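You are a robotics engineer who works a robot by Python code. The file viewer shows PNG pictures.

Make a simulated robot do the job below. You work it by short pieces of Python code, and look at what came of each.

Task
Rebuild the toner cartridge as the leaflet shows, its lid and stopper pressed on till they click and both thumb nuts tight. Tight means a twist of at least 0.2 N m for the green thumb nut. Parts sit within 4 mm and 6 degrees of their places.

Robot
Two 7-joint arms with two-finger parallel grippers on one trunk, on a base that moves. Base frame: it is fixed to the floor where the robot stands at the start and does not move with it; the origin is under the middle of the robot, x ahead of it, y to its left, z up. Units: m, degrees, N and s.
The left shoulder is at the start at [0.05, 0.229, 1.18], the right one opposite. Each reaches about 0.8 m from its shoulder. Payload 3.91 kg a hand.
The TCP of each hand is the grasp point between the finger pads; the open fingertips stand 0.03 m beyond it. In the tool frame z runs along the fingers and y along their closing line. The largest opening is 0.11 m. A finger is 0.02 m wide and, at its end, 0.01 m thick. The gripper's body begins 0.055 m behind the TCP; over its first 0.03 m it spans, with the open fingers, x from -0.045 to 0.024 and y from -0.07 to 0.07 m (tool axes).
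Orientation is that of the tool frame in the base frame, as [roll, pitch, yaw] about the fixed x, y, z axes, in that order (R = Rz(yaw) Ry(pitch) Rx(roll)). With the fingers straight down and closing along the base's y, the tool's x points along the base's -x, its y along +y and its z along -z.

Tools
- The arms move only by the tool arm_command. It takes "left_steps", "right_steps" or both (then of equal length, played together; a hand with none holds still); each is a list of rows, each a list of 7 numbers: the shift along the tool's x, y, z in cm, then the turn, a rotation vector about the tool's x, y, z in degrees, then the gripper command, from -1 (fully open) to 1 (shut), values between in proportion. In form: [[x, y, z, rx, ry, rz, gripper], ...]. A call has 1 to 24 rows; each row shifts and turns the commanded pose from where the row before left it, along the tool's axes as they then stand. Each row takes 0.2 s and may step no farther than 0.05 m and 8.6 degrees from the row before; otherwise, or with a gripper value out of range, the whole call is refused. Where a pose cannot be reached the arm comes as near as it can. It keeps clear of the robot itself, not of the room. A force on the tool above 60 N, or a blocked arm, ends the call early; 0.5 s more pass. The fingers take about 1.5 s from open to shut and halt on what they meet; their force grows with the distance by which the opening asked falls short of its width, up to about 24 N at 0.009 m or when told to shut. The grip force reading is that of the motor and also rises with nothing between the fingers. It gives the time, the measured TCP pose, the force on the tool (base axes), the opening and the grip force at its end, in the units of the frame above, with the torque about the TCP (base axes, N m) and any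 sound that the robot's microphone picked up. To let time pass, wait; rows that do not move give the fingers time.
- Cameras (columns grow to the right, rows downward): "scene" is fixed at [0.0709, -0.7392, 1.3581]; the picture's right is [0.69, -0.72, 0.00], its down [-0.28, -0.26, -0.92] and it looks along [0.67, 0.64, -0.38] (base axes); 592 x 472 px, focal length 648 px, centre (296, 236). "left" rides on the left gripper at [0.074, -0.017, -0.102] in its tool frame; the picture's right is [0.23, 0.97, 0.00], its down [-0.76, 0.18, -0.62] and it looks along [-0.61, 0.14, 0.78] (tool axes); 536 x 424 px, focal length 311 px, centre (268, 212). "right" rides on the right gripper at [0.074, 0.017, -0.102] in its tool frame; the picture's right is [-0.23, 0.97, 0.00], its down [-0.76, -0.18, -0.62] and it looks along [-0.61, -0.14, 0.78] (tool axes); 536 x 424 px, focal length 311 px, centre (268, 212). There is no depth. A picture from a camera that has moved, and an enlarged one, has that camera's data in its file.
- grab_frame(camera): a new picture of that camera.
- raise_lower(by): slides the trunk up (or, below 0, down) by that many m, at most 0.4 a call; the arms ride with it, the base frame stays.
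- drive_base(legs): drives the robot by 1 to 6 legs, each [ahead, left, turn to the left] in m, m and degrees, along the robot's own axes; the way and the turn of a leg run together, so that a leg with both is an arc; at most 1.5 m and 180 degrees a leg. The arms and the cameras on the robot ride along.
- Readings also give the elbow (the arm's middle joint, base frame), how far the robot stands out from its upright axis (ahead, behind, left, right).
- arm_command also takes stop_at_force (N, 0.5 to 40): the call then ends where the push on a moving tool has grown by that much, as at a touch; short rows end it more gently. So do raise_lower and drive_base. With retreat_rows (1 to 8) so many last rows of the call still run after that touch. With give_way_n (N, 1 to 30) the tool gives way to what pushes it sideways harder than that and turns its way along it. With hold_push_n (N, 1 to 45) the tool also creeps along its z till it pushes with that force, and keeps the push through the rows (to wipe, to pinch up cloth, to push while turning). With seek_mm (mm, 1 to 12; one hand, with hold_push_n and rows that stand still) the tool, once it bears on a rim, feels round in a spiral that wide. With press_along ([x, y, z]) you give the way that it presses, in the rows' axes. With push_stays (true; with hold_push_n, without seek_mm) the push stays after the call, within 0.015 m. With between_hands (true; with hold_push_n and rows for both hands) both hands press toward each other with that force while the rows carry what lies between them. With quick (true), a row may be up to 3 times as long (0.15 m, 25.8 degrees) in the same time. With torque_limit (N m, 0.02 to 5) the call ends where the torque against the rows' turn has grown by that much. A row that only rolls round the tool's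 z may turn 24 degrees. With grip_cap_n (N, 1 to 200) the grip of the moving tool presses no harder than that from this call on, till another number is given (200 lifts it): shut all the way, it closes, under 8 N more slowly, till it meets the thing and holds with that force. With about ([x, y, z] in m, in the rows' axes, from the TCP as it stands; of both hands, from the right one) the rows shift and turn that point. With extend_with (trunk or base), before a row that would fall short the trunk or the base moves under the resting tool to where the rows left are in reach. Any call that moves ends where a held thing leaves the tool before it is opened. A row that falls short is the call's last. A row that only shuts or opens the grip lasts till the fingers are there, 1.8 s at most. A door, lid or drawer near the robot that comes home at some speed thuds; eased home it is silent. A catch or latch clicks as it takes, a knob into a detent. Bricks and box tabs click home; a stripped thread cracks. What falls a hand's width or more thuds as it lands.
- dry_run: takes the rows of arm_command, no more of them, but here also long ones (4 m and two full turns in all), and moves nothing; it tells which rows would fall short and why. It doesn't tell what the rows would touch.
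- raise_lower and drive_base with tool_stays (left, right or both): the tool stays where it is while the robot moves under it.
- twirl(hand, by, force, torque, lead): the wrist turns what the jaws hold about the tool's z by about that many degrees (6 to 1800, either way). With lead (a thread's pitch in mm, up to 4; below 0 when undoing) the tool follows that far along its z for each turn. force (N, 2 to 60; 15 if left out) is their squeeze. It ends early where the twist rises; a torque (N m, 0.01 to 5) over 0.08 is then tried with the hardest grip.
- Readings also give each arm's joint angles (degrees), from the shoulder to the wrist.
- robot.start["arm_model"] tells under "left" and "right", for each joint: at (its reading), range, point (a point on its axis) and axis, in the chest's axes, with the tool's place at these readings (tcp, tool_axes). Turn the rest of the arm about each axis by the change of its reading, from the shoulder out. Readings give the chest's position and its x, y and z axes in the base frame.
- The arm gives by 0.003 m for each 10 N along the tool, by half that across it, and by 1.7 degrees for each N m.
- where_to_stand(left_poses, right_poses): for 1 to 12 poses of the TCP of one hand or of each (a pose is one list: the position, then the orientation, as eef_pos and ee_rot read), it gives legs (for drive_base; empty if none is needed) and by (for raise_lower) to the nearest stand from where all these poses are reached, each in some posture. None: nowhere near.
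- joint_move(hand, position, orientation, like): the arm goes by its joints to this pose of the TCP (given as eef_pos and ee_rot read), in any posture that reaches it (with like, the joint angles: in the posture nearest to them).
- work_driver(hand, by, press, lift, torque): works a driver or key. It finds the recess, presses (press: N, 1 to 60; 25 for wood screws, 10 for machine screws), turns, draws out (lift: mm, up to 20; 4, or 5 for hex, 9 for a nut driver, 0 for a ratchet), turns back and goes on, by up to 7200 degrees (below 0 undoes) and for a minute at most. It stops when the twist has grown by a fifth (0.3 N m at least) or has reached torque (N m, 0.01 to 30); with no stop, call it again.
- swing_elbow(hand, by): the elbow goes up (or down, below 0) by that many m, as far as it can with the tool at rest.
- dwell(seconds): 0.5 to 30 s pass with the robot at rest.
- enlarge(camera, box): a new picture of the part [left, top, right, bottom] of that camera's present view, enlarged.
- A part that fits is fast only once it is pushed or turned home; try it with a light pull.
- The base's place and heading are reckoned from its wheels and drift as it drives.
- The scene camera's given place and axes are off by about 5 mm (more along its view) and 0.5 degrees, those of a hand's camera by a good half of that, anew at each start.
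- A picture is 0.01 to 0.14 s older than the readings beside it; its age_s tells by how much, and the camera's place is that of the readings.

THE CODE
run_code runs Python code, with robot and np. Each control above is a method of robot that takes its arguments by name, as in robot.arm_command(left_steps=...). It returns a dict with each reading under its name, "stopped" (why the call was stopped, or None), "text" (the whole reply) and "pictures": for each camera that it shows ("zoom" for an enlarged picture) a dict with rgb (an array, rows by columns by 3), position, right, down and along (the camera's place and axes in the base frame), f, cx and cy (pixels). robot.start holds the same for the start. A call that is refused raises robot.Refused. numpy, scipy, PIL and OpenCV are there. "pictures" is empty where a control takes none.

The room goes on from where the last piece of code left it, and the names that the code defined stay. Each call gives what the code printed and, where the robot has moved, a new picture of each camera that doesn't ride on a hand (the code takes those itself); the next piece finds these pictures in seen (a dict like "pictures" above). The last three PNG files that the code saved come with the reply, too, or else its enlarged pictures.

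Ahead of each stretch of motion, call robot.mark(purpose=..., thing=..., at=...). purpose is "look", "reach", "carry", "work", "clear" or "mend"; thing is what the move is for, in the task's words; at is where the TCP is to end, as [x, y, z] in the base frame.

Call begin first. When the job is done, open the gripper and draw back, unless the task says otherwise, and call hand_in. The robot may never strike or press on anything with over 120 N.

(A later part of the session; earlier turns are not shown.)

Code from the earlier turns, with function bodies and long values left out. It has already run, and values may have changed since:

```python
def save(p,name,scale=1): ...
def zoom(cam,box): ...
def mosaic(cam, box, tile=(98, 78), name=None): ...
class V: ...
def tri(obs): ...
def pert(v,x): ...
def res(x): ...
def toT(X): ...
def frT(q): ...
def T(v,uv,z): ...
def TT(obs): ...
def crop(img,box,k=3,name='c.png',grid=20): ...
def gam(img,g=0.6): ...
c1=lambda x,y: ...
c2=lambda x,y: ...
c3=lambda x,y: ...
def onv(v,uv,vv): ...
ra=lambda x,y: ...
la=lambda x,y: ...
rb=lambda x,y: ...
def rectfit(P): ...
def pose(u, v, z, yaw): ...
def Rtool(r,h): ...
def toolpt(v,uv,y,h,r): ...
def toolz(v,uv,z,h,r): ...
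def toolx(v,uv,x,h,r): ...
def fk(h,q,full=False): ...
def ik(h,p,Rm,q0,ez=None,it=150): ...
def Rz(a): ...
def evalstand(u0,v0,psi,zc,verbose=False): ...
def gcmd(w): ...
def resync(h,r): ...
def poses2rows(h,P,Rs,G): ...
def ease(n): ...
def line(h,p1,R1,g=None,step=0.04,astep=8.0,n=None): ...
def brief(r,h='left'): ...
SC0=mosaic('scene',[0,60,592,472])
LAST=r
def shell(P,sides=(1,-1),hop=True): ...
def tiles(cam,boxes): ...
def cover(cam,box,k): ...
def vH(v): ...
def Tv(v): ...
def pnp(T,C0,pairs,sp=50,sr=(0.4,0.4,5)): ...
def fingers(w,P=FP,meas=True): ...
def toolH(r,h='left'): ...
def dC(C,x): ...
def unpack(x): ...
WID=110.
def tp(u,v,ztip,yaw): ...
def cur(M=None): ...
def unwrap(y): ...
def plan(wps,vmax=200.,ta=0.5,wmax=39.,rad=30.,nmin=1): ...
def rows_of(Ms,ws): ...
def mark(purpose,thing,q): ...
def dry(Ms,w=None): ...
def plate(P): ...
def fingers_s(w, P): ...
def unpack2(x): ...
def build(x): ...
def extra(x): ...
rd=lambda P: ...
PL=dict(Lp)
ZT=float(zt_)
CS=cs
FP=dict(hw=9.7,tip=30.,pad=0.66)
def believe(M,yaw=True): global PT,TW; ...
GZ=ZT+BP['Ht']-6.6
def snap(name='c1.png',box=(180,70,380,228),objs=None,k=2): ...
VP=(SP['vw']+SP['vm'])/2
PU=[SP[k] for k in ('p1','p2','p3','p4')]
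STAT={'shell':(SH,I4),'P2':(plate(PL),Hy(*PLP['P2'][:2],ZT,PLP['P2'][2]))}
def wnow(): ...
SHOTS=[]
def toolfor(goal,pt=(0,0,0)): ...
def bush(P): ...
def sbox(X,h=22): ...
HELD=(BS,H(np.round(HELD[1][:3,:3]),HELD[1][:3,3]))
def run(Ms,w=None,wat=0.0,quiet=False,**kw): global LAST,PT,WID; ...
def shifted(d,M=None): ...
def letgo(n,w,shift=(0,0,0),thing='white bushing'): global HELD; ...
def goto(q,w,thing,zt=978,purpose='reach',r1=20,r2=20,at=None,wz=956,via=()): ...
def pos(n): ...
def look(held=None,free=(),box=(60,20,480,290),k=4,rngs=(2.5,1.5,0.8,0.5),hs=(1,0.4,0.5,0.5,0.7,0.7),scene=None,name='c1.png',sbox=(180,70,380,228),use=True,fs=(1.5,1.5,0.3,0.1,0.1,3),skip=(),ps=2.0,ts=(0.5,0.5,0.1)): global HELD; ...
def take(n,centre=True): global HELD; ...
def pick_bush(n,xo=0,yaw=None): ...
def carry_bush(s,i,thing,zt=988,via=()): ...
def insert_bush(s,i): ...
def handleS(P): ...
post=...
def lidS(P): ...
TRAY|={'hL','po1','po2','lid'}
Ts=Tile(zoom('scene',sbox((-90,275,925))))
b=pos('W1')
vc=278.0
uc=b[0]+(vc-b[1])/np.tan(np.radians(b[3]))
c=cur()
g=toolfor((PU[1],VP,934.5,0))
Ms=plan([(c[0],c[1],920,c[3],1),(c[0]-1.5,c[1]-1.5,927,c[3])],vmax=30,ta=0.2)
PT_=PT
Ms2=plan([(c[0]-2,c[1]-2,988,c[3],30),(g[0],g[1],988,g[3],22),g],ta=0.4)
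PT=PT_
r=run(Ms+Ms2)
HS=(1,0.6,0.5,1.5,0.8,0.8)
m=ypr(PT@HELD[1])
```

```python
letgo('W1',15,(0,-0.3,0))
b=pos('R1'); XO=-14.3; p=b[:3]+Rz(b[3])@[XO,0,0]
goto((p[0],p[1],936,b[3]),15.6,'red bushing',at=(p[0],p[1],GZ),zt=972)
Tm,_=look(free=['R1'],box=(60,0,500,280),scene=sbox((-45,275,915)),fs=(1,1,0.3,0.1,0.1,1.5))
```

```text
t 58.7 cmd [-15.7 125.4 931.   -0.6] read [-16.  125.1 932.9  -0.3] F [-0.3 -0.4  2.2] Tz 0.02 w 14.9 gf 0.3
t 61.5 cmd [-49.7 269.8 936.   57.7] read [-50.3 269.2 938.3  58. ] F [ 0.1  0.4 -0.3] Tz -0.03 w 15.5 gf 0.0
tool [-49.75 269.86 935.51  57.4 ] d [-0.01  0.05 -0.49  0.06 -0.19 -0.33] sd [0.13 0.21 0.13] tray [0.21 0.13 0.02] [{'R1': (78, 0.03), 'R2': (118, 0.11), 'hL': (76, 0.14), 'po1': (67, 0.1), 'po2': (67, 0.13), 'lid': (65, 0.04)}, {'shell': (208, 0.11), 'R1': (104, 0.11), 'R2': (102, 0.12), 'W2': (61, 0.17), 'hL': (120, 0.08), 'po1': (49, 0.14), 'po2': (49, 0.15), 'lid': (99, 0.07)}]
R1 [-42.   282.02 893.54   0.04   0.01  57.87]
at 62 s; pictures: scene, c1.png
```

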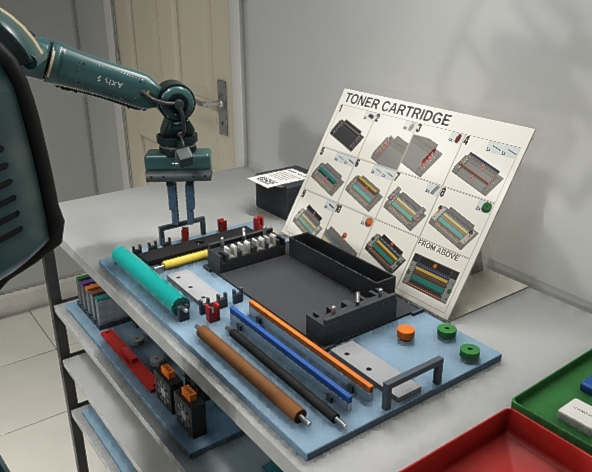

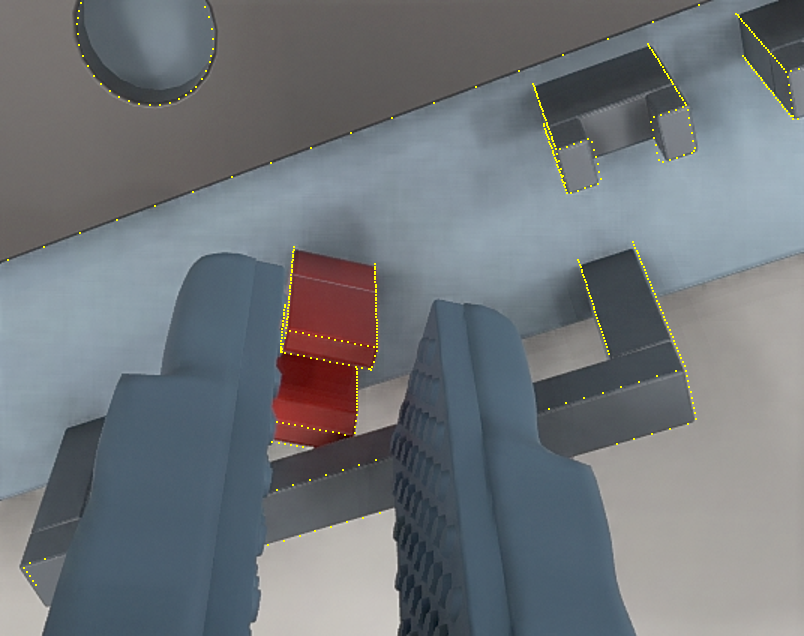

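```python
b=pos('R1'); p=b[:3]+Rz(b[3])@[XO,0,0]
r=run(plan([(p[0],p[1],932.5,b[3],2),(p[0],p[1],923,b[3])],vmax=20,ta=0.35),stop_at_force=3)
Tm,_=look(box=(60,0,500,280),rngs=(1.5,0.8,0.5),scene=sbox((-45,275,915)),name=None)
if not r['stopped']:
    b=pos('R1'); p=b[:3]+Rz(b[3])@[XO+0.2,0,0]
    r=run(plan([(p[0],p[1],921.8,b[3],1),(p[0],p[1],GZ,b[3])],vmax=14,ta=0.3),stop_at_force=3)
    Tm,_=look(box=(60,0,500,280),rngs=(1.5,0.8,0.5),scene=sbox((-45,275,915)),free=['R1'],fs=(.5,.5,0.2,0.1,0.1,1))
    print(xH(inv(PT)@STAT['R1'][1]))
```

```text
t 63.0 cmd [-49.6 269.9 923.   57.9] read [-51.7 268.7 924.7  58.2] F [ 0.7 -0.1  0.1] Tz 0.03 w 15.5 gf 0.2
tool [-49.16 269.77 922.75  57.87] d [ 0.45 -0.14 -0.25  0.06 -0.22 -0.  ] sd [0.11 0.19 0.11] tray [0.05 0.03 0.01] [{'R1': (78, 0.05), 'R2': (116, 0.08), 'hL': (74, 0.17), 'po1': (67, 0.1), 'po2': (66, 0.13), 'lid': (62, 0.03)}, {'shell': (203, 0.11), 'R1': (88, 0.12), 'R2': (102, 0.11), 'W2': (61, 0.17), 'hL': (118, 0.09), 'po1': (49, 0.15), 'po2': (48, 0.15), 'lid': (101, 0.07)}]
t 64.3 cmd [-49.5 270.1 913.5  57.9] read [-51.5 268.6 915.2  58.2] F [-0.3 -0.1 -0. ] Tz 0.01 w 15.5 gf 0.0
tool [-49.32 269.76 913.26  57.85] d [ 0.18 -0.34 -0.26  0.05 -0.24 -0.03] sd [0.11 0.18 0.11] tray [0.04 0.03 0.  ] [{'R1': (78, 0.05), 'R2': (101, 0.09), 'hL': (74, 0.2), 'po1': (67, 0.09), 'po2': (66, 0.11), 'lid': (62, 0.04)}, {'shell': (205, 0.11), 'R1': (75, 0.15), 'R2': (102, 0.12), 'W2': (61, 0.17), 'hL': (111, 0.1), 'po1': (49, 0.14), 'po2': (48, 0.15), 'lid': (101, 0.08)}]
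R1 [-42.07 281.92 893.54   0.05   0.01  57.77]
[ -14.1562    0.3362   49.7181    0.1251 -179.9921    0.0729]
at 64 s; pictures: scene, c1.png
```

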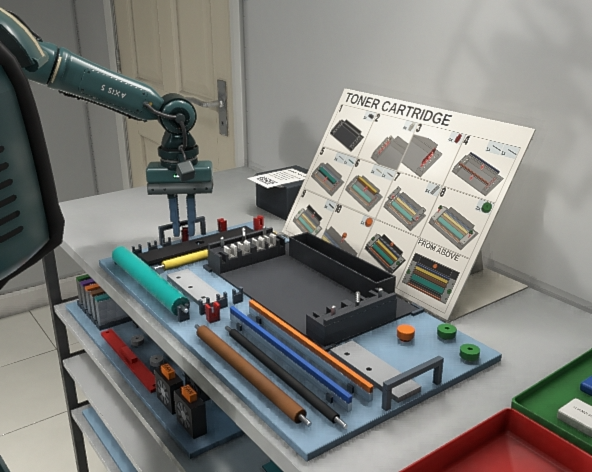

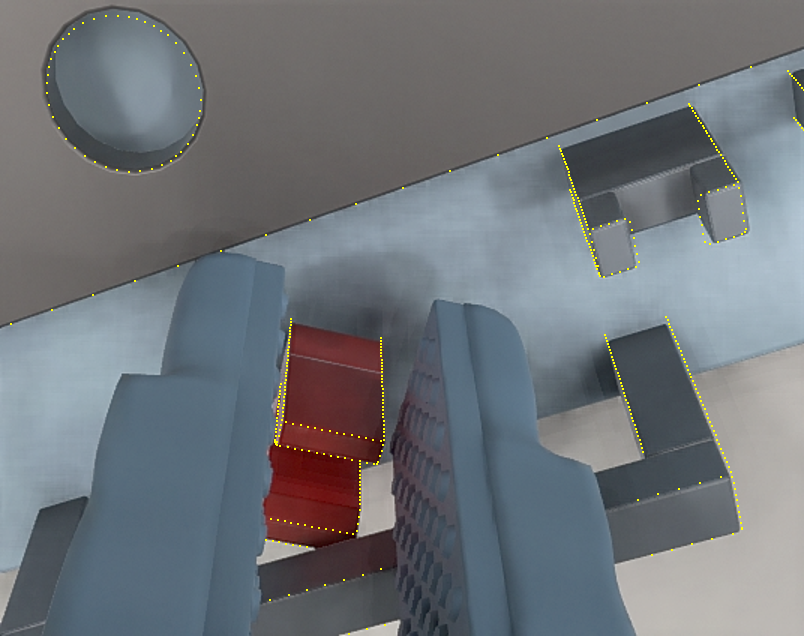

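```python
r=run([PT],0,grip_cap_n=15); take('R1')
look(HELD,box=(60,0,500,280),rngs=(1.5,0.8,0.5),scene=sbox((-45,275,915)),hs=(0.7,0.6,0.4,1.5,0.8,3),name='c1.png')
```

```text
t 64.9 cmd [-49.3 269.8 913.3  57.8] read [-51.9 268.7 915.1  58.2] F [-0.4 -0.2 -0.3] Tz 0.02 w 11.3 gf 13.9
tool [-49.93 270.21 913.28  57.83] d [-0.6   0.45  0.03  0.04 -0.25 -0.02] sd [0.11 0.18 0.11] tray [0.   0.01 0.  ] [{'R2': (102, 0.1), 'hL': (72, 0.14), 'po1': (67, 0.09), 'po2': (66, 0.12), 'lid': (62, 0.04), 'held': (42, 0.05)}, {'shell': (207, 0.11), 'R2': (102, 0.12), 'W2': (61, 0.17), 'hL': (112, 0.1), 'po1': (49, 0.14), 'po2': (48, 0.14), 'lid': (101, 0.08), 'held': (50, 0.13)}]
held [-42.46 282.12 893.64   0.88  -0.12  57.91] d [-0.24  0.19  0.03  1.07  0.05  0.08] sd [0.34 0.15 0.2  0.44 0.57 0.54]
at 65 s; pictures: scene, c1.png
```

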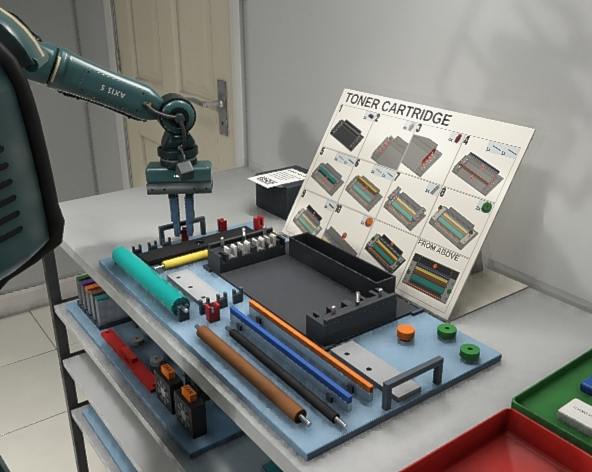

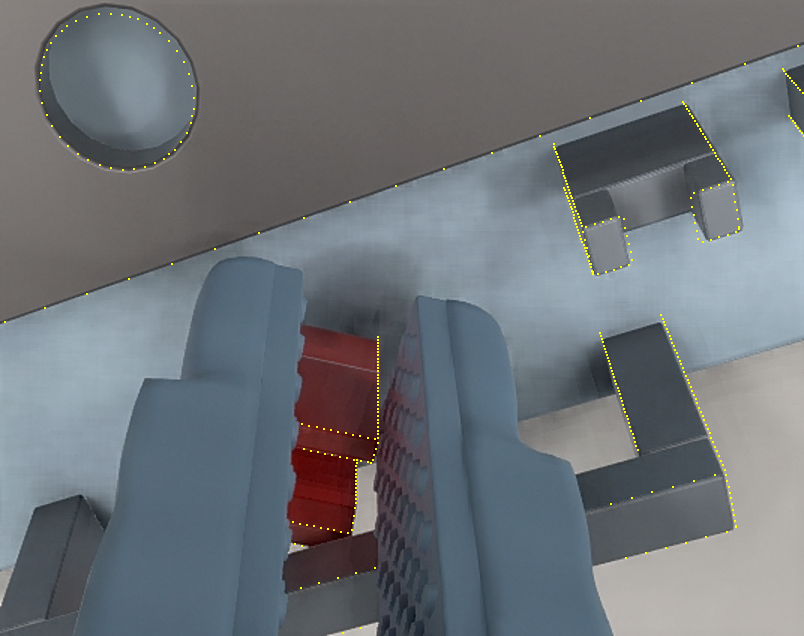

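```python
def chain(*parts):
    """parts: (waypoints, kwargs) planned one after the other"""
    global PT
    P0=PT; out=[]
    for wps,kw in parts:
        Ms=plan(wps,**kw); out+=Ms; PT=Ms[-1]
    PT=P0; return out
c=cur(); g=toolfor((PU[3],-VP,934.5,0)); mark('carry','red bushing',(g[0],g[1],931.5))
Ms=chain(([(c[0],c[1]-2,c[2]+0.7,c[3],1),(c[0],c[1]-8,c[2]+0.8,c[3],2),(c[0],c[1]-9,c[2]+5,c[3])],dict(vmax=22,ta=0.2)),
         ([(c[0],c[1]-11,988,c[3],30),(g[0],g[1],988,g[3],22),g],dict(ta=0.45)))
print(len(Ms)); r=run(Ms)
look(HELD,scene=sbox((PU[3],-VP,935)),hs=(1,0.6,0.6,1.5,1.5,1.5))
```

```text
19
t 69.2 cmd [  24.5 -125.2  954.1   -0.1] read [  25.9 -125.6  954.4    0.2] F [-0.3 -0.3  0.6] Tz -0.02 w 11.2 gf 14.2
tool [  26.01 -123.37  952.32    0.21] d [ 1.47  1.88 -1.83  0.17 -0.22  0.29] sd [0.12 0.07 0.2 ] tray [0. 0. 0.] [{'shell': (420, 0.08), 'held': (47, 0.03)}, {'shell': (425, 0.11), 'held': (35, 0.1)}]
held [  40.2  -122.92  932.49    1.21   -0.13    0.37] d [-0.06  0.22 -0.24  0.16  0.21  0.08] sd [0.29 0.2  0.28 0.55 0.61 0.58]
at 69 s; pictures: scene, c1.png
```

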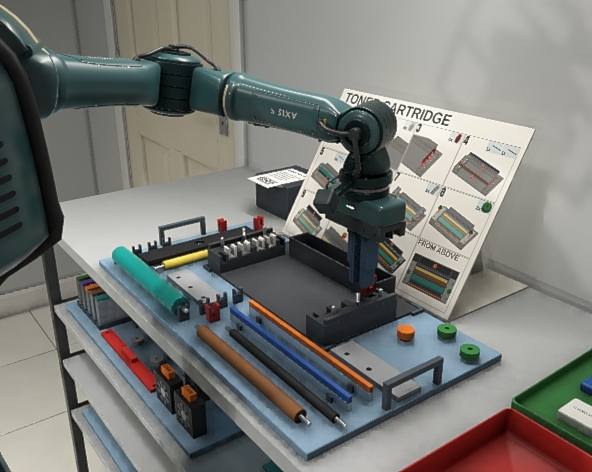

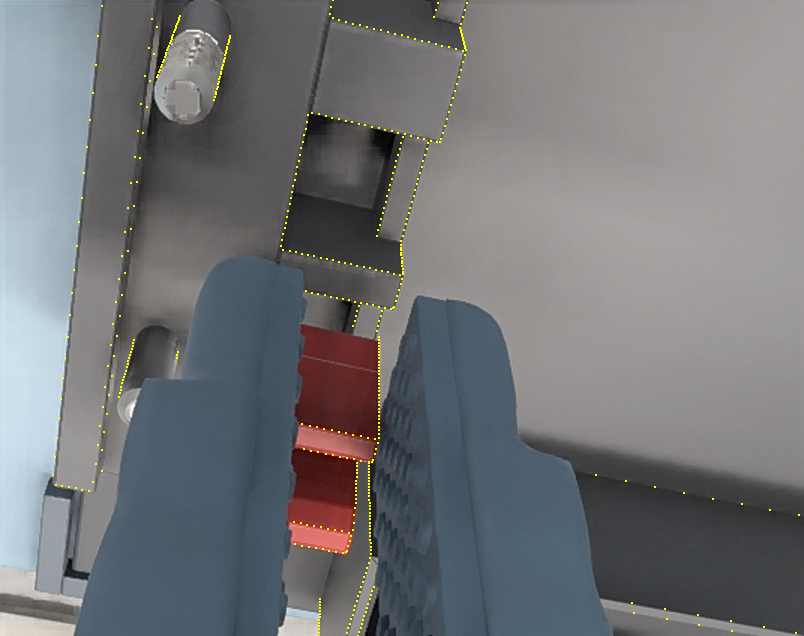

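```python
def insert_bush(s,i):
    z0=ypr(PT@HELD[1])[2]
    g=toolfor((PU[i],s*VP,min(z0,932.8)+5,0),(0,0,5)); g2=toolfor((PU[i],s*VP,911.1+5,0),(0,0,5)); g2[2]=max(g2[2],930.8)
    r=run(plan([(*g,1.2),g2],vmax=20,ta=0.35),stop_at_force=4)
    Tm,hm=look(HELD,scene=sbox((PU[i],s*VP,935)),rngs=(1.5,0.8,0.5),name='c2.png',hs=HS)
    return ypr(PT@HELD[1])[2]<913.2
def carry_bush(s,i,thing,zt=988,via=()):
    g=toolfor((PU[i],s*VP,935.5,0)); goto(g,WID,thing,zt=zt,purpose='carry',r1=30,r2=22,at=(g[0],g[1],931.4),via=via)
    return look(HELD,scene=sbox((PU[i],s*VP,935)),hs=HS,rngs=(3,2,1.2,0.8,0.5))
if insert_bush(-1,3):
    letgo('R1',15,(0,0.3,0),'red bushing')
    b=pos('R3'); goto((b[0],b[1],940,b[3]),19,'red bushing',at=(b[0],b[1],GZ))
    look(free=['R3'],rngs=(3,2,1.2,0.8,0.5),scene=sbox((80,260,915)))
```

```text
t 71.0 cmd [  24.4 -125.5  930.9   -0.2] read [  24.  -126.   931.5    0.1] F [ 0.1 -0.1  0.4] Tz 0.0 w 11.2 gf 13.8
tool [  24.23 -125.58  931.4    -0.27] d [-0.2  -0.08  0.47  0.1  -0.17 -0.1 ] sd [0.08 0.05 0.16] tray [ 0.  0. -0.] [{'shell': (329, 0.05), 'held': (37, 0.02)}, {'shell': (379, 0.11), 'held': (9, 0.05)}]
held [  38.42 -125.15  911.64    1.52   -0.31   -0.11] d [-0.15  0.02  0.02  0.21 -0.   -0.01] sd [0.39 0.29 0.3  0.78 0.62 0.55]
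t 71.5 cmd [  24.2 -125.3  931.4   -0.3] read [  22.5 -125.7  931.2    0. ] F [ 0.1  0.1 -0.6] Tz -0.03 w 15.4 gf 0.0
t 74.7 cmd [ 96.2 250.7 940.   19.5] read [ 93.8 249.9 941.4  19.7] F [-0.2  0.2 -0.3] Tz 0.03 w 19.2 gf 0.1
tool [ 94.47 249.62 940.84  19.35] d [-1.7  -1.04  0.84 -0.04 -0.04 -0.12] sd [0.18 0.25 0.25] tray [0.21 0.1  0.03] [{'R2': (95, 0.02), 'R3': (115, 0.08), 'lid': (33, 0.04)}, {'shell': (561, 0.12), 'R2': (98, 0.08), 'R3': (102, 0.16), 'W4': (81, 0.24), 'W3': (87, 0.18), 'W2': (93, 0.16), 'hL': (11, 0.02), 'lid': (54, 0.04), 'W1': (86, 0.24)}]
R3 [ 96.32 250.69 893.2    0.     0.01  20.2 ]
at 75 s; pictures: scene, c2.png, c1.png
```

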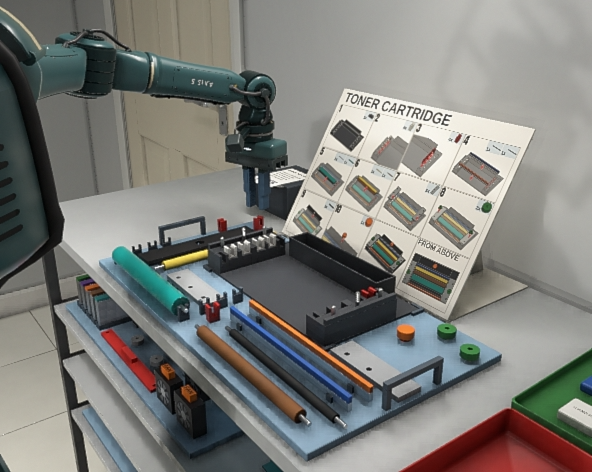

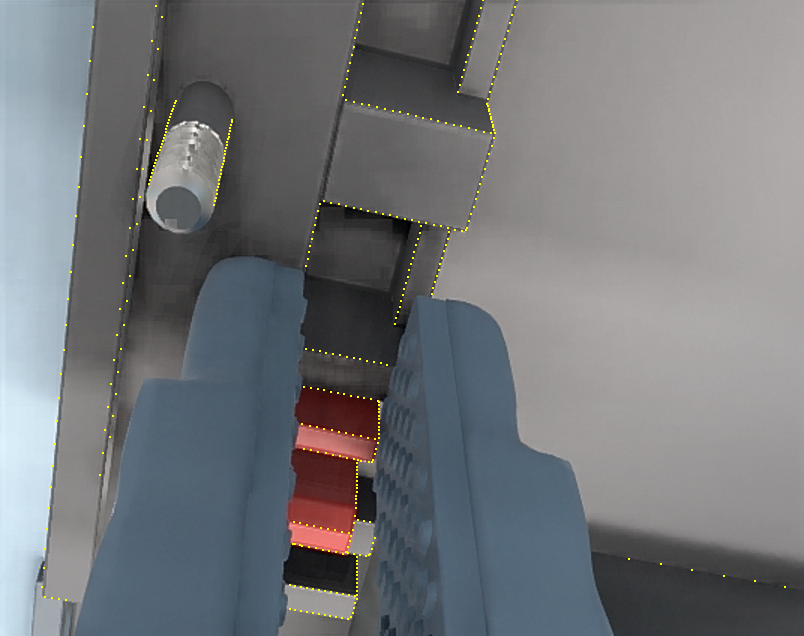

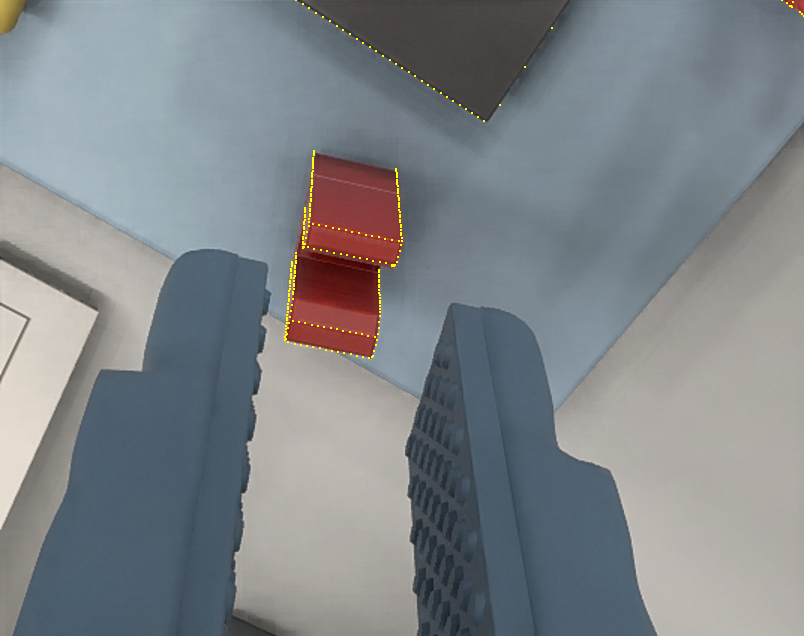

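```python
def sray(u,v): d=CS[:3,:3]@np.array([(u-296)/648.4,(v-236)/648.4,1]); return CS[:3,3],d
o,d=sray(280+1008/6,80+1443/6); br=o+d*(886-o[2])/d[2]; o,d=sray(280+1528/6,80+294/6); tr=o+d*(br[1]-o[1])/d[1]; o,d=sray(280+388/6,80+52/6); tl=o+d*(tr[2]-o[2])/d[2]
print(br,tr,tl); ul=lambda z:br[0]+(tr[0]-br[0])*(z-br[2])/(tr[2]-br[2]); print(ul(998),ul(1030))
if ul(998)>96.3+72*np.sin(np.radians(20.2))+45+8:
    if pick_bush('R3'):
        carry_bush(-1,2,'red bushing'); ok=insert_bush(-1,2); print(ok)
```

```text
[ 135.7682 -188.0463  886.    ] [ 282.5893 -188.0463 1143.8907] [ 284.4378  230.5833 1143.8907]
199.53152954135518 217.7496120805983
t 76.4 cmd [ 96.3 250.7 913.5  20.2] read [ 94.8 250.2 914.7  20.6] F [-0.2 -0.6  0.6] Tz -0.02 w 19.2 gf 0.1
t 77.3 cmd [ 96.3 250.7 913.5  20.2] read [ 92.9 250.9 914.5  20.6] F [-0.3  0.3  1.1] Tz -0.02 w 11.6 gf 14.5
t 80.7 cmd [  15.9 -125.2  955.8    0. ] read [  15.3 -126.   955.4    0.4] F [ 0.2 -0.6  0.3] Tz -0.01 w 11.6 gf 14.5
tool [  17.67 -124.47  954.36    0.25] d [ 1.79  0.78 -1.45  0.13 -0.16  0.25] sd [0.1  0.07 0.17] tray [ 0.  0. -0.] [{'shell': (400, 0.06), 'R1': (10, 0.39), 'held': (68, 0.06)}, {'shell': (463, 0.11), 'R1': (53, 0.11), 'held': (54, 0.11)}]
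held [  17.42 -124.47  933.82    0.02   -0.01    0.85] d [-0.39 -0.11 -0.23 -0.11  0.14  0.59] sd [0.22 0.16 0.27 0.49 0.54 0.43]
t 82.7 cmd [  16.1 -125.2  931.6   -0.6] read [  16.7 -125.8  930.9   -0.2] F [-0.1  0.3  0.3] Tz 0.02 w 11.6 gf 14.4
tool [  16.51 -124.85  932.2    -0.58] d [ 0.37  0.4   0.56  0.04 -0.05  0.01] sd [0.09 0.05 0.15] tray [-0.  0. -0.] [{'shell': (348, 0.04), 'R1': (33, 0.16), 'held': (49, 0.05)}, {'shell': (438, 0.11), 'R1': (25, 0.14), 'held': (19, 0.09)}]
held [  16.15 -124.78  911.58    0.23    0.31    0.08] d [-0.15  0.03 -0.08  0.17  0.38  0.07] sd [0.32 0.28 0.28 0.76 0.65 0.52]
True
at 83 s; pictures: scene, c1.png, c2.png
```

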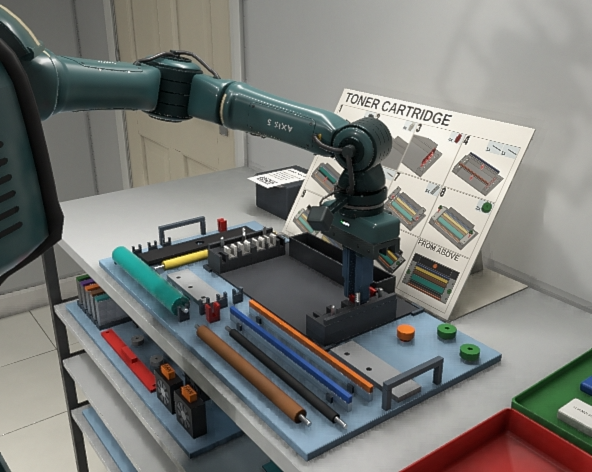

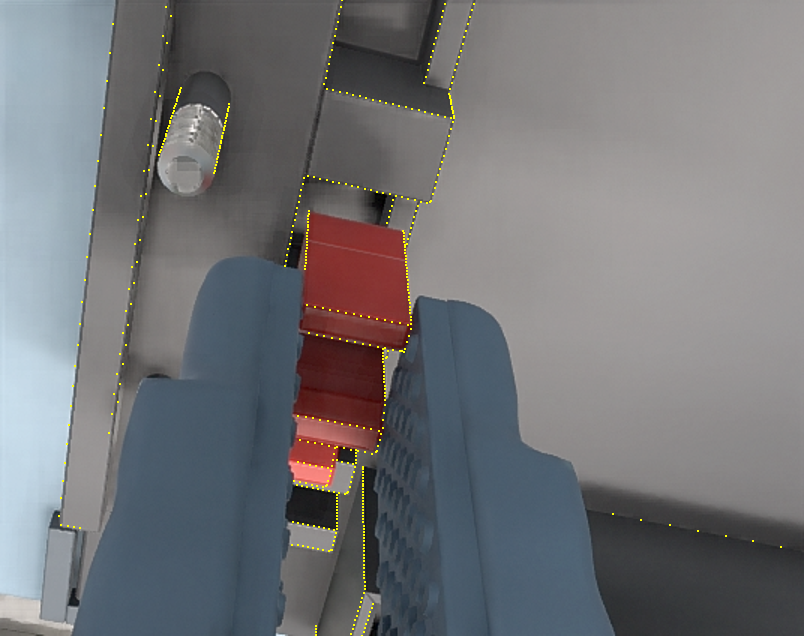

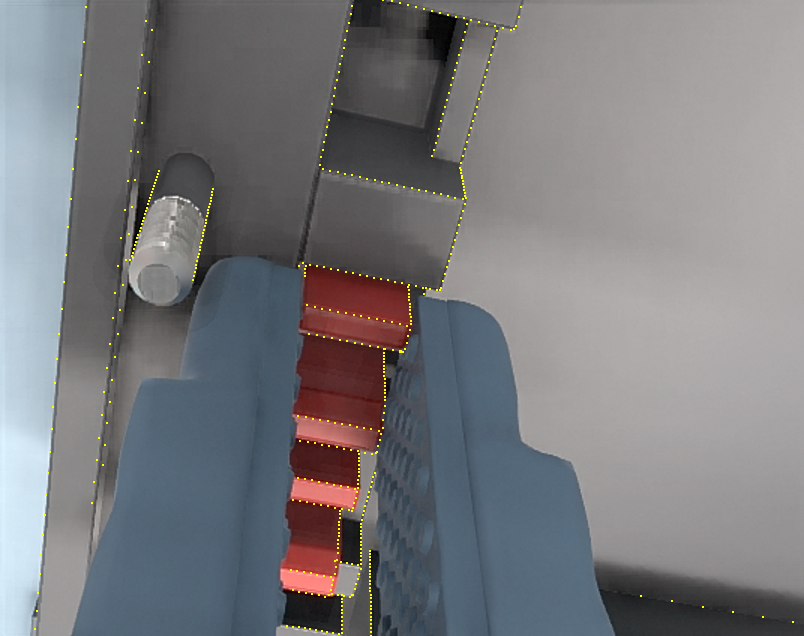

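```python
letgo('R3',15,(0,0.2,0),'red bushing')
b=pos('R2'); goto((b[0],b[1],940,b[3]),19,'red bushing',at=(b[0],b[1],GZ))
look(free=['R2'],rngs=(3,2,1.2,0.8,0.5),scene=sbox((30,270,915)),name='c3.png')
b=pos('R2'); print('near finger back at u',b[0]-9.5-10.5,'handle end',ap(STAT['hL'][1],(3.5,288,930))[0])
if pick_bush('R2'):
    carry_bush(-1,1,'red bushing'); ok=insert_bush(-1,1); print(ok)
```

```text
t 83.3 cmd [  16.5 -124.6  932.2   -0.6] read [  17.2 -125.4  931.4   -0.1] F [-0.6  0.  -0.6] Tz -0.01 w 14.3 gf 0.0
t 87.1 cmd [ 34.3 279.9 940.   86.7] read [ 31.5 279.9 941.   86.8] F [ 0.1 -0.4  0. ] Tz 0.01 w 19.6 gf 0.0
tool [ 34.04 278.33 939.85  86.52] d [-0.25 -1.56 -0.15  0.06 -0.08 -0.16] sd [0.17 0.23 0.23] tray [0.14 0.1  0.02] [{'R2': (115, 0.05), 'hL': (103, 0.12), 'po1': (28, 0.13), 'lid': (60, 0.01)}, {'shell': (432, 0.13), 'R2': (98, 0.08), 'W4': (43, 0.23), 'W3': (88, 0.16), 'W2': (93, 0.16), 'hL': (58, 0.04), 'lid': (82, 0.03), 'W1': (86, 0.22)}]
R2 [ 34.26 279.98 893.45   0.01  -0.    86.78]
near finger back at u 14.259999999999998 handle end 3.0682868124317295
t 88.7 cmd [ 34.3 280.  913.5  86.8] read [ 32.7 279.4 913.4  87.3] F [ 0.2  0.3 -0. ] Tz -0.02 w 19.6 gf 0.0
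t 89.7 cmd [ 34.3 280.  913.5  86.8] read [ 32.6 279.5 913.5  87.3] F [-1.2  0.4  0.1] Tz -0.02 w 11.4 gf 15.0
t 93.3 cmd [ -12.7 -125.2  955.6    0. ] read [ -14.5 -126.5  955.9    0.3] F [ 0.1 -0.5 -0.7] Tz 0.03 w 11.4 gf 15.1
tool [ -11.9  -125.04  955.64    0.05] d [ 0.83  0.21  0.07  0.05 -0.16  0.05] sd [0.09 0.06 0.17] tray [-0.61 -0.98 -0.05] [{'shell': (392, 0.05), 'P2': (42, 0.01), 'R1': (22, 0.24), 'R3': (15, 0.07), 'held': (65, 0.06)}, {'shell': (422, 0.1), 'P2': (3, 0.01), 'R1': (63, 0.13), 'R3': (54, 0.27), 'held': (54, 0.15)}]
held [ -11.51 -124.95  935.37    0.38    0.04   -0.19] d [ 0.25  0.05 -0.21  0.33  0.21 -0.25] sd [0.23 0.17 0.28 0.5  0.57 0.47]
t 95.1 cmd [ -13.1 -125.3  931.4    0.2] read [ -13.5 -126.5  931.9    0.4] F [-1.7 -1.1  0.1] Tz -0.03 w 11.4 gf 15.0
tool [ -12.47 -124.92  932.3     0.08] d [ 0.66  0.38  0.92 -0.06 -0.02 -0.16] sd [0.07 0.05 0.15] tray [-0.1  -0.05 -0.01] [{'shell': (317, 0.06), 'P2': (40, 0.01), 'R1': (18, 0.22), 'R3': (31, 0.12), 'held': (47, 0.05)}, {'shell': (388, 0.1), 'P2': (3, 0.03), 'R1': (63, 0.13), 'R3': (36, 0.32), 'held': (18, 0.1)}]
held [ -12.1  -124.79  911.85    0.6     0.32   -0.07] d [-0.04  0.1  -0.17  0.29  0.3   0.09] sd [0.34 0.28 0.29 0.74 0.66 0.52]
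True
at 95 s; pictures: scene, c3.png, c1.png, c2.png
```

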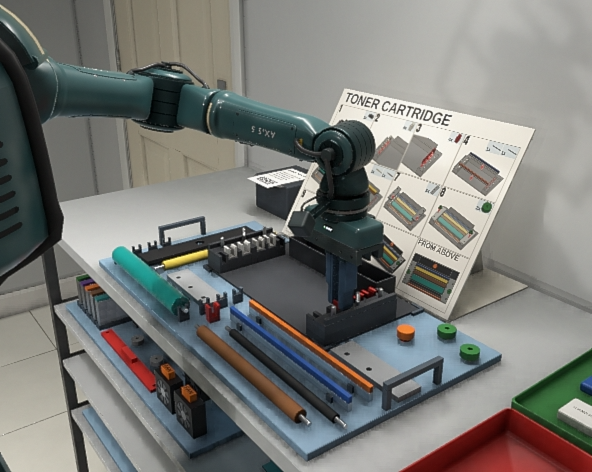

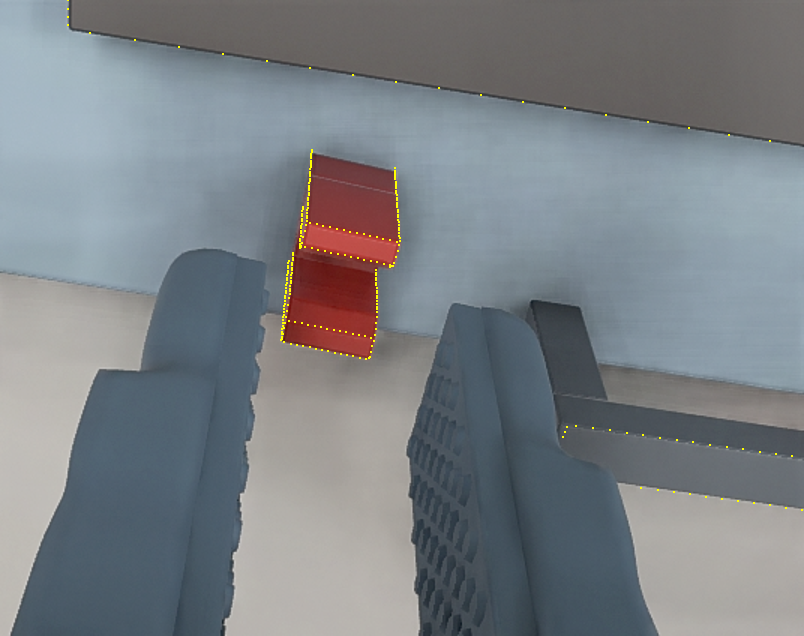

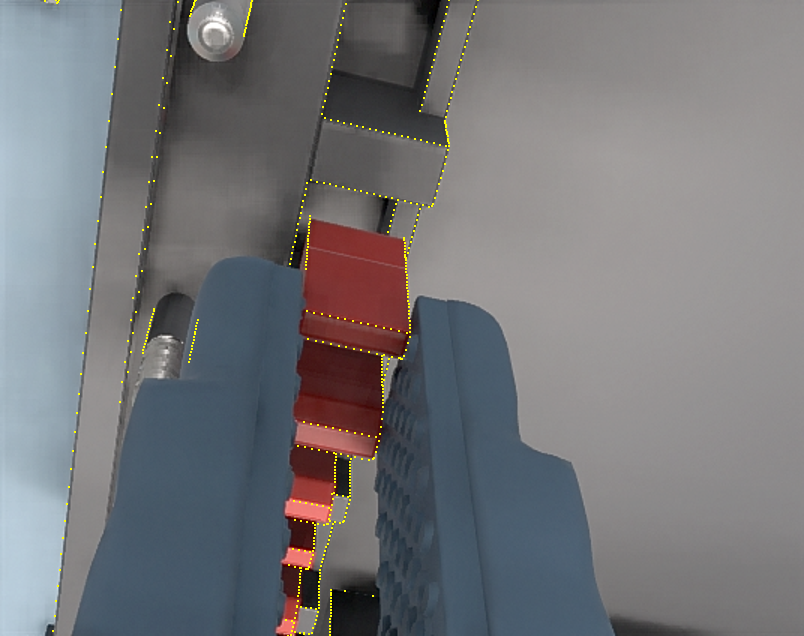

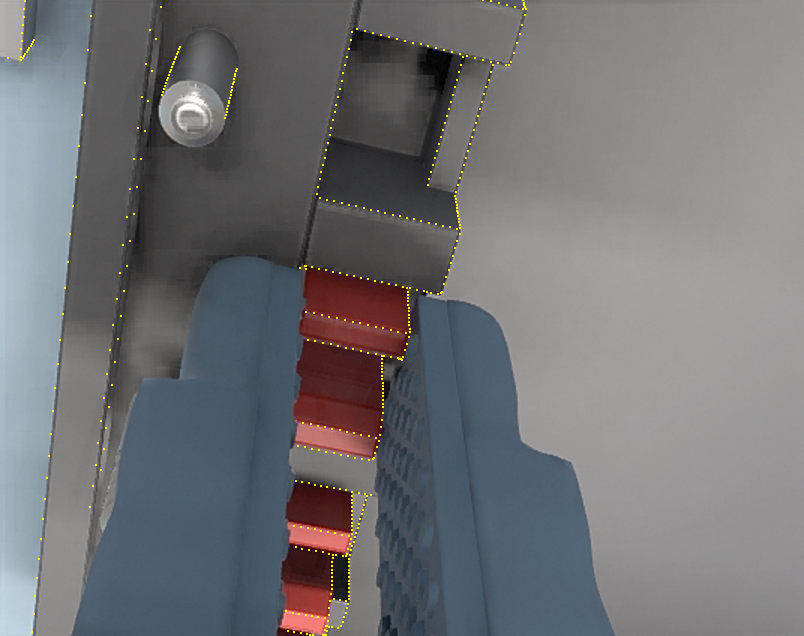

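```python
letgo('R2',15,(0,0.3,0),'red bushing')
b=pos('R4'); c=cur()
dry(plan([(c[0],c[1],975,c[3]),(b[0],b[1],975,b[3]),(b[0],b[1],GZ,b[3])]))
goto((b[0],b[1],938,b[3]),18,'red bushing',at=(b[0],b[1],GZ),zt=972)
STAT['P1']=(plate(PL),Hy(-127.8,97.2,ZT,-90.5)); STAT['po3']=(post,Hy(-150.2,21.2,ZT)); TRAY|={'P1','po3'}
look(free=['R4','P1','po3'],rngs=(3,2,1.2,0.8,0.5),scene=sbox((-120,0,915)),box=(40,0,500,290),sbox=(130,20,430,257)); print(LAST['left_joint angles'])
```

```text
t 95.7 cmd [ -12.5 -124.6  932.3    0.1] read [ -11.6 -125.2  931.1    0.3] F [ 0.1 -0.3 -0.2] Tz -0.01 w 14.2 gf 0.1
9 every row is in reach
t 97.9 cmd [-143.    -2.6  938.    -4.1] read [-143.9   -5.8  939.4   -3.7] F [0.4 0.3 0.7] Tz -0.01 w 18.3 gf 0.0
tool [-143.3    -3.72  938.76   -3.88] d [-0.29 -1.14  0.76  0.06  0.04  0.23] sd [0.14 0.24 0.19] tray [-0.04 -0.03  0.01] [{'shell': (144, 0.04), 'R4': (115, 0.06), 'P1': (156, 0.06), 'po3': (49, 0.13)}, {'shell': (16, 0.05), 'R4': (117, 0.1), 'P1': (114, 0.04), 'po3': (54, 0.08)}]
R4 [-143.27   -2.44  893.65   -0.01    0.02   -4.75]
P1 [-127.46   96.97  893.55    0.04    0.06  -90.4 ]
po3 [-150.18   20.65  893.46    0.01    0.01   -0.23]
[62.4, 81.2, -82.6, 133.3, -106.9, 78.9, -105.7]
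at 98 s; pictures: scene, c1.png
```

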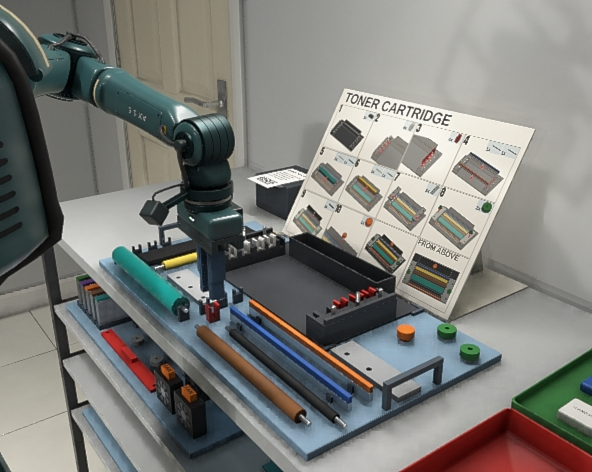

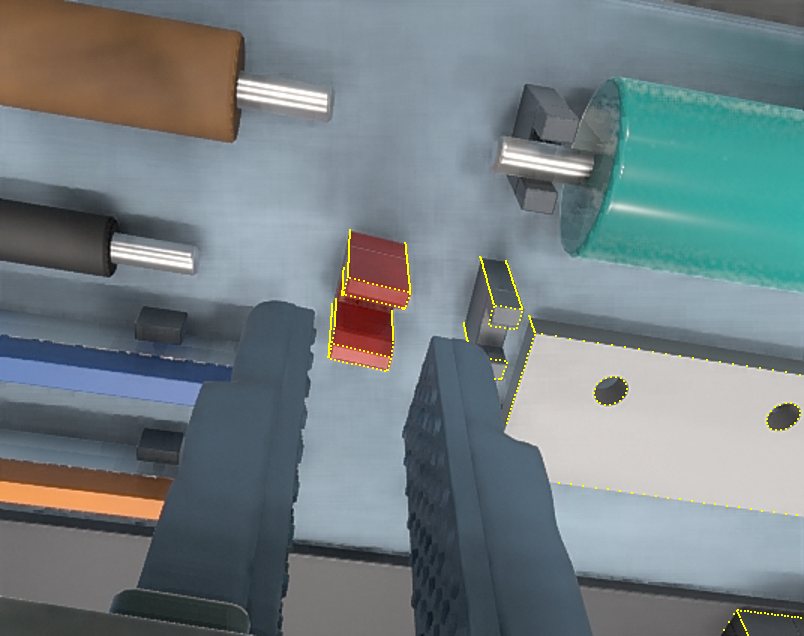

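```python
SH_R4=SHOTS[-1]
if pick_bush('R4'):
    carry_bush(-1,0,'red bushing',zt=980); ok=insert_bush(-1,0); print(ok)
```

```text
t 99.5 cmd [-143.3   -2.4  913.5   -4.8] read [-143.6   -3.8  913.5   -4.6] F [-0.8 -0.9  0.4] Tz -0.04 w 18.3 gf 0.1
t 100.2 cmd [-143.3   -2.4  913.5   -4.8] read [-143.8   -3.6  913.4   -4.5] F [0.2 1.1 0.4] Tz -0.02 w 11.4 gf 14.5
t 102.3 cmd [ -38.4 -125.2  955.4    0. ] read [ -37.2 -126.2  955.     0.2] F [ 0.2 -0.2  0.1] Tz 0.01 w 11.3 gf 14.3
tool [ -37.52 -124.8   954.19   -0.1 ] d [ 0.9   0.44 -1.18 -0.1  -0.03 -0.1 ] sd [0.08 0.07 0.15] tray [-0.02  0.02 -0.  ] [{'shell': (324, 0.06), 'P2': (114, 0.03), 'R3': (23, 0.07), 'R2': (13, 0.25), 'held': (72, 0.09)}, {'shell': (306, 0.11), 'P2': (23, 0.03), 'R1': (52, 0.11), 'R3': (55, 0.26), 'R2': (68, 0.37), 'held': (54, 0.06)}]
held [ -38.67 -124.83  934.98   -0.04    0.48    0.02] d [-1.17  0.06  0.66  0.06  0.5   0.13] sd [0.22 0.18 0.27 0.51 0.52 0.46]
t 104.2 cmd [ -37.3 -125.2  930.8   -0.1] read [ -37.6 -127.4  931.9    0.2] F [ 2.  -0.9 -0.3] Tz -0.01 w 11.3 gf 14.2
tool [ -37.27 -124.7   931.7    -0.13] d [ 0.05  0.52  0.9  -0.04 -0.17 -0.  ] sd [0.09 0.07 0.16] tray [ 0.06  0.09 -0.01] [{'shell': (269, 0.06), 'P2': (90, 0.04), 'R3': (18, 0.06), 'R2': (32, 0.26), 'held': (54, 0.06)}, {'shell': (276, 0.11), 'P2': (23, 0.01), 'R1': (52, 0.12), 'R3': (54, 0.27), 'R2': (44, 0.45), 'held': (25, 0.08)}]
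held [ -38.41 -124.65  912.63    0.1     0.43    0.31] d [-0.14  0.11  0.15  0.18  0.13  0.31] sd [0.33 0.28 0.28 0.75 0.66 0.48]
True
at 104 s; pictures: scene, c1.png, c2.png
```

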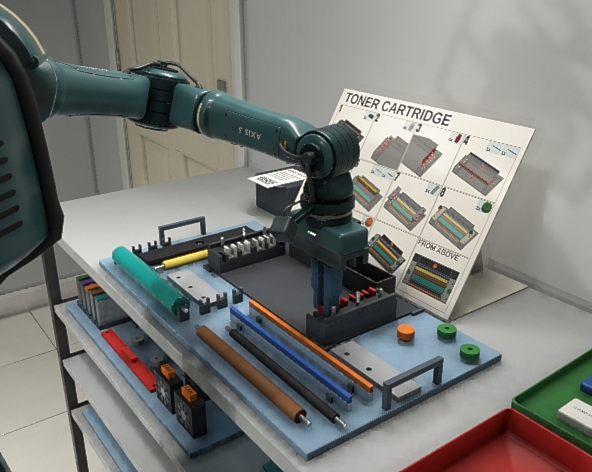

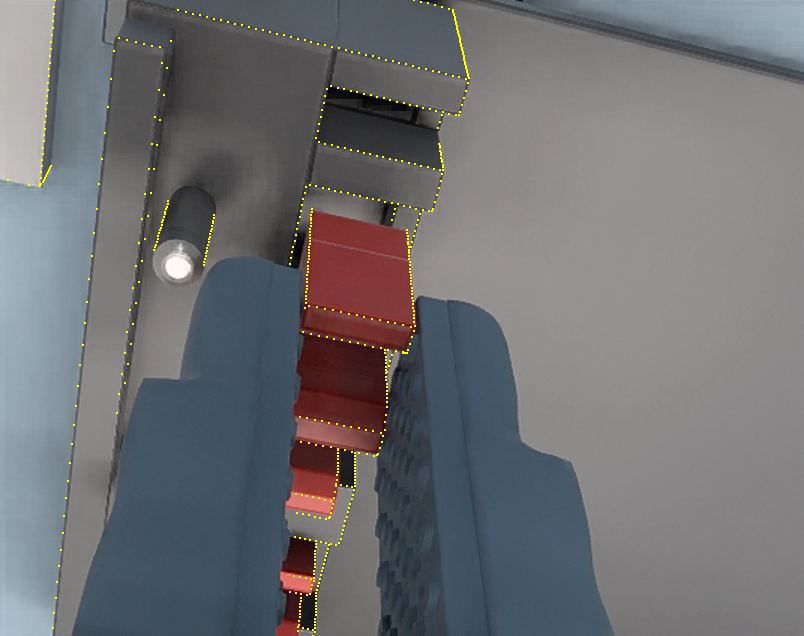

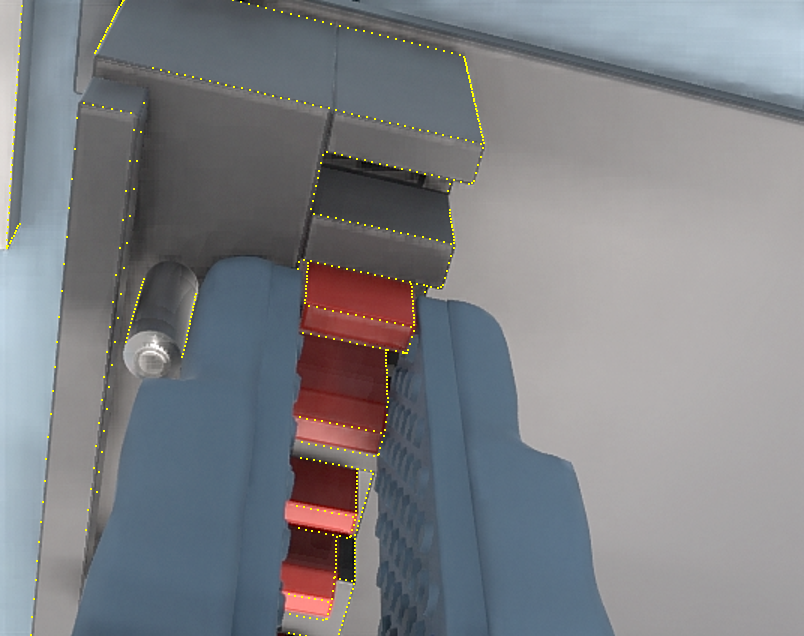

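```python
def bladeS(P):
    l,t,h=P['L']/2,P['T']/2,P['H']
    return shape(boxedges((-l,-t,0),(l,t,h),'t')+[((a*l,b*t,3),(a*l,b*t,h)) for a in (1,-1) for b in (1,-1)]+[((-l,b*t,h-P['c']),(l,b*t,h-P['c'])) for b in (1,-1)],[((-l,-t,1),(l,t,h))])
def rollS(P):   # origin: middle of the axis, x along it
    l,b,r,s=P['L']/2,P['B']/2,P['r'],P['s']
    return shape([],[],[((-b+1,0,0),(b-1,0,0),r),((-l+1,0,0),(-b-0.5,0,0),s),((b+0.5,0,0),(l-1,0,0),s)],[((k*b,0,0),r-0.3,0) for k in (1,-1)]+[((k*l,0,0),s-0.5,0) for k in (1,-1)])
Ts4,C4=SH_R4[0],SH_R4[1]
def onz(T,C,uv,z):
    d=C[:3,:3]@np.array([(uv[0]-T.cx)/T.f,(uv[1]-T.cy)/T.f,1]); return C[:3,3]+d*(z-C[2,3])/d[2]
class Z: f=311*536/300*1.5; cx=(268-130)*536/300*1.5; cy=(212-20)*536/300*1.5
print([onz(Z,C4,*a).round(1) for a in [((331,104),903.5),((238,88),903.5),((197,259),900.5),((112,246),900.5),((497,153),913),((593,167),913)]])
LONG={'blue':dict(L=258.,T=6.,H=22.3,c=8.),'orange':dict(L=258.,T=6.,H=22.3,c=8.),
 'black':dict(L=260.,B=221.,r=7.,s=3.),'brown':dict(L=260.,B=221.,r=10.,s=3.),'drum':dict(L=260.,B=221.,r=15.,s=3.),'yellow':dict(L=260.,B=221.,r=9.,s=3.)}
LPOS={'blue':[-121,-144,ZT,90],'orange':[-89.4,-144,ZT,90],'black':[-146.5,-165.5,900.5,90],'brown':[-177.5,-142,903.5,90],'drum':[-176.5,144,913,90],'yellow':[-15.5,191.3,902.5,0]}
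mk=lambda n,P:(bladeS if 'T' in P else rollS)(P)
sc_all=Tile(dict(rgb=SC0,f=648.4*6,cx=296*6,cy=(236-60)*6))
objs=[(mk(n,LONG[n]),Hy(*LPOS[n])) for n in LONG]
def sub(T,box):
    l,t,r,b=box; return Tile(dict(rgb=T.img[t:b,l:r],f=T.f,cx=T.cx-l,cy=T.cy-t))
draw(sub(sc_all,(620,1050,2320,2300)),CS,objs,'c1.png',k=1)
```

```text
[array([-176.9,  -14.6,  903.5]), array([-176.9,  -31.3,  903.5]), array([-143. ,  -37.9,  900.5]), array([-143.1,  -55. ,  900.5]), array([-175.8,   15.1,  913. ]), array([-176.2,   32.5,  913. ])]
at 104 s; pictures: c1.png
```

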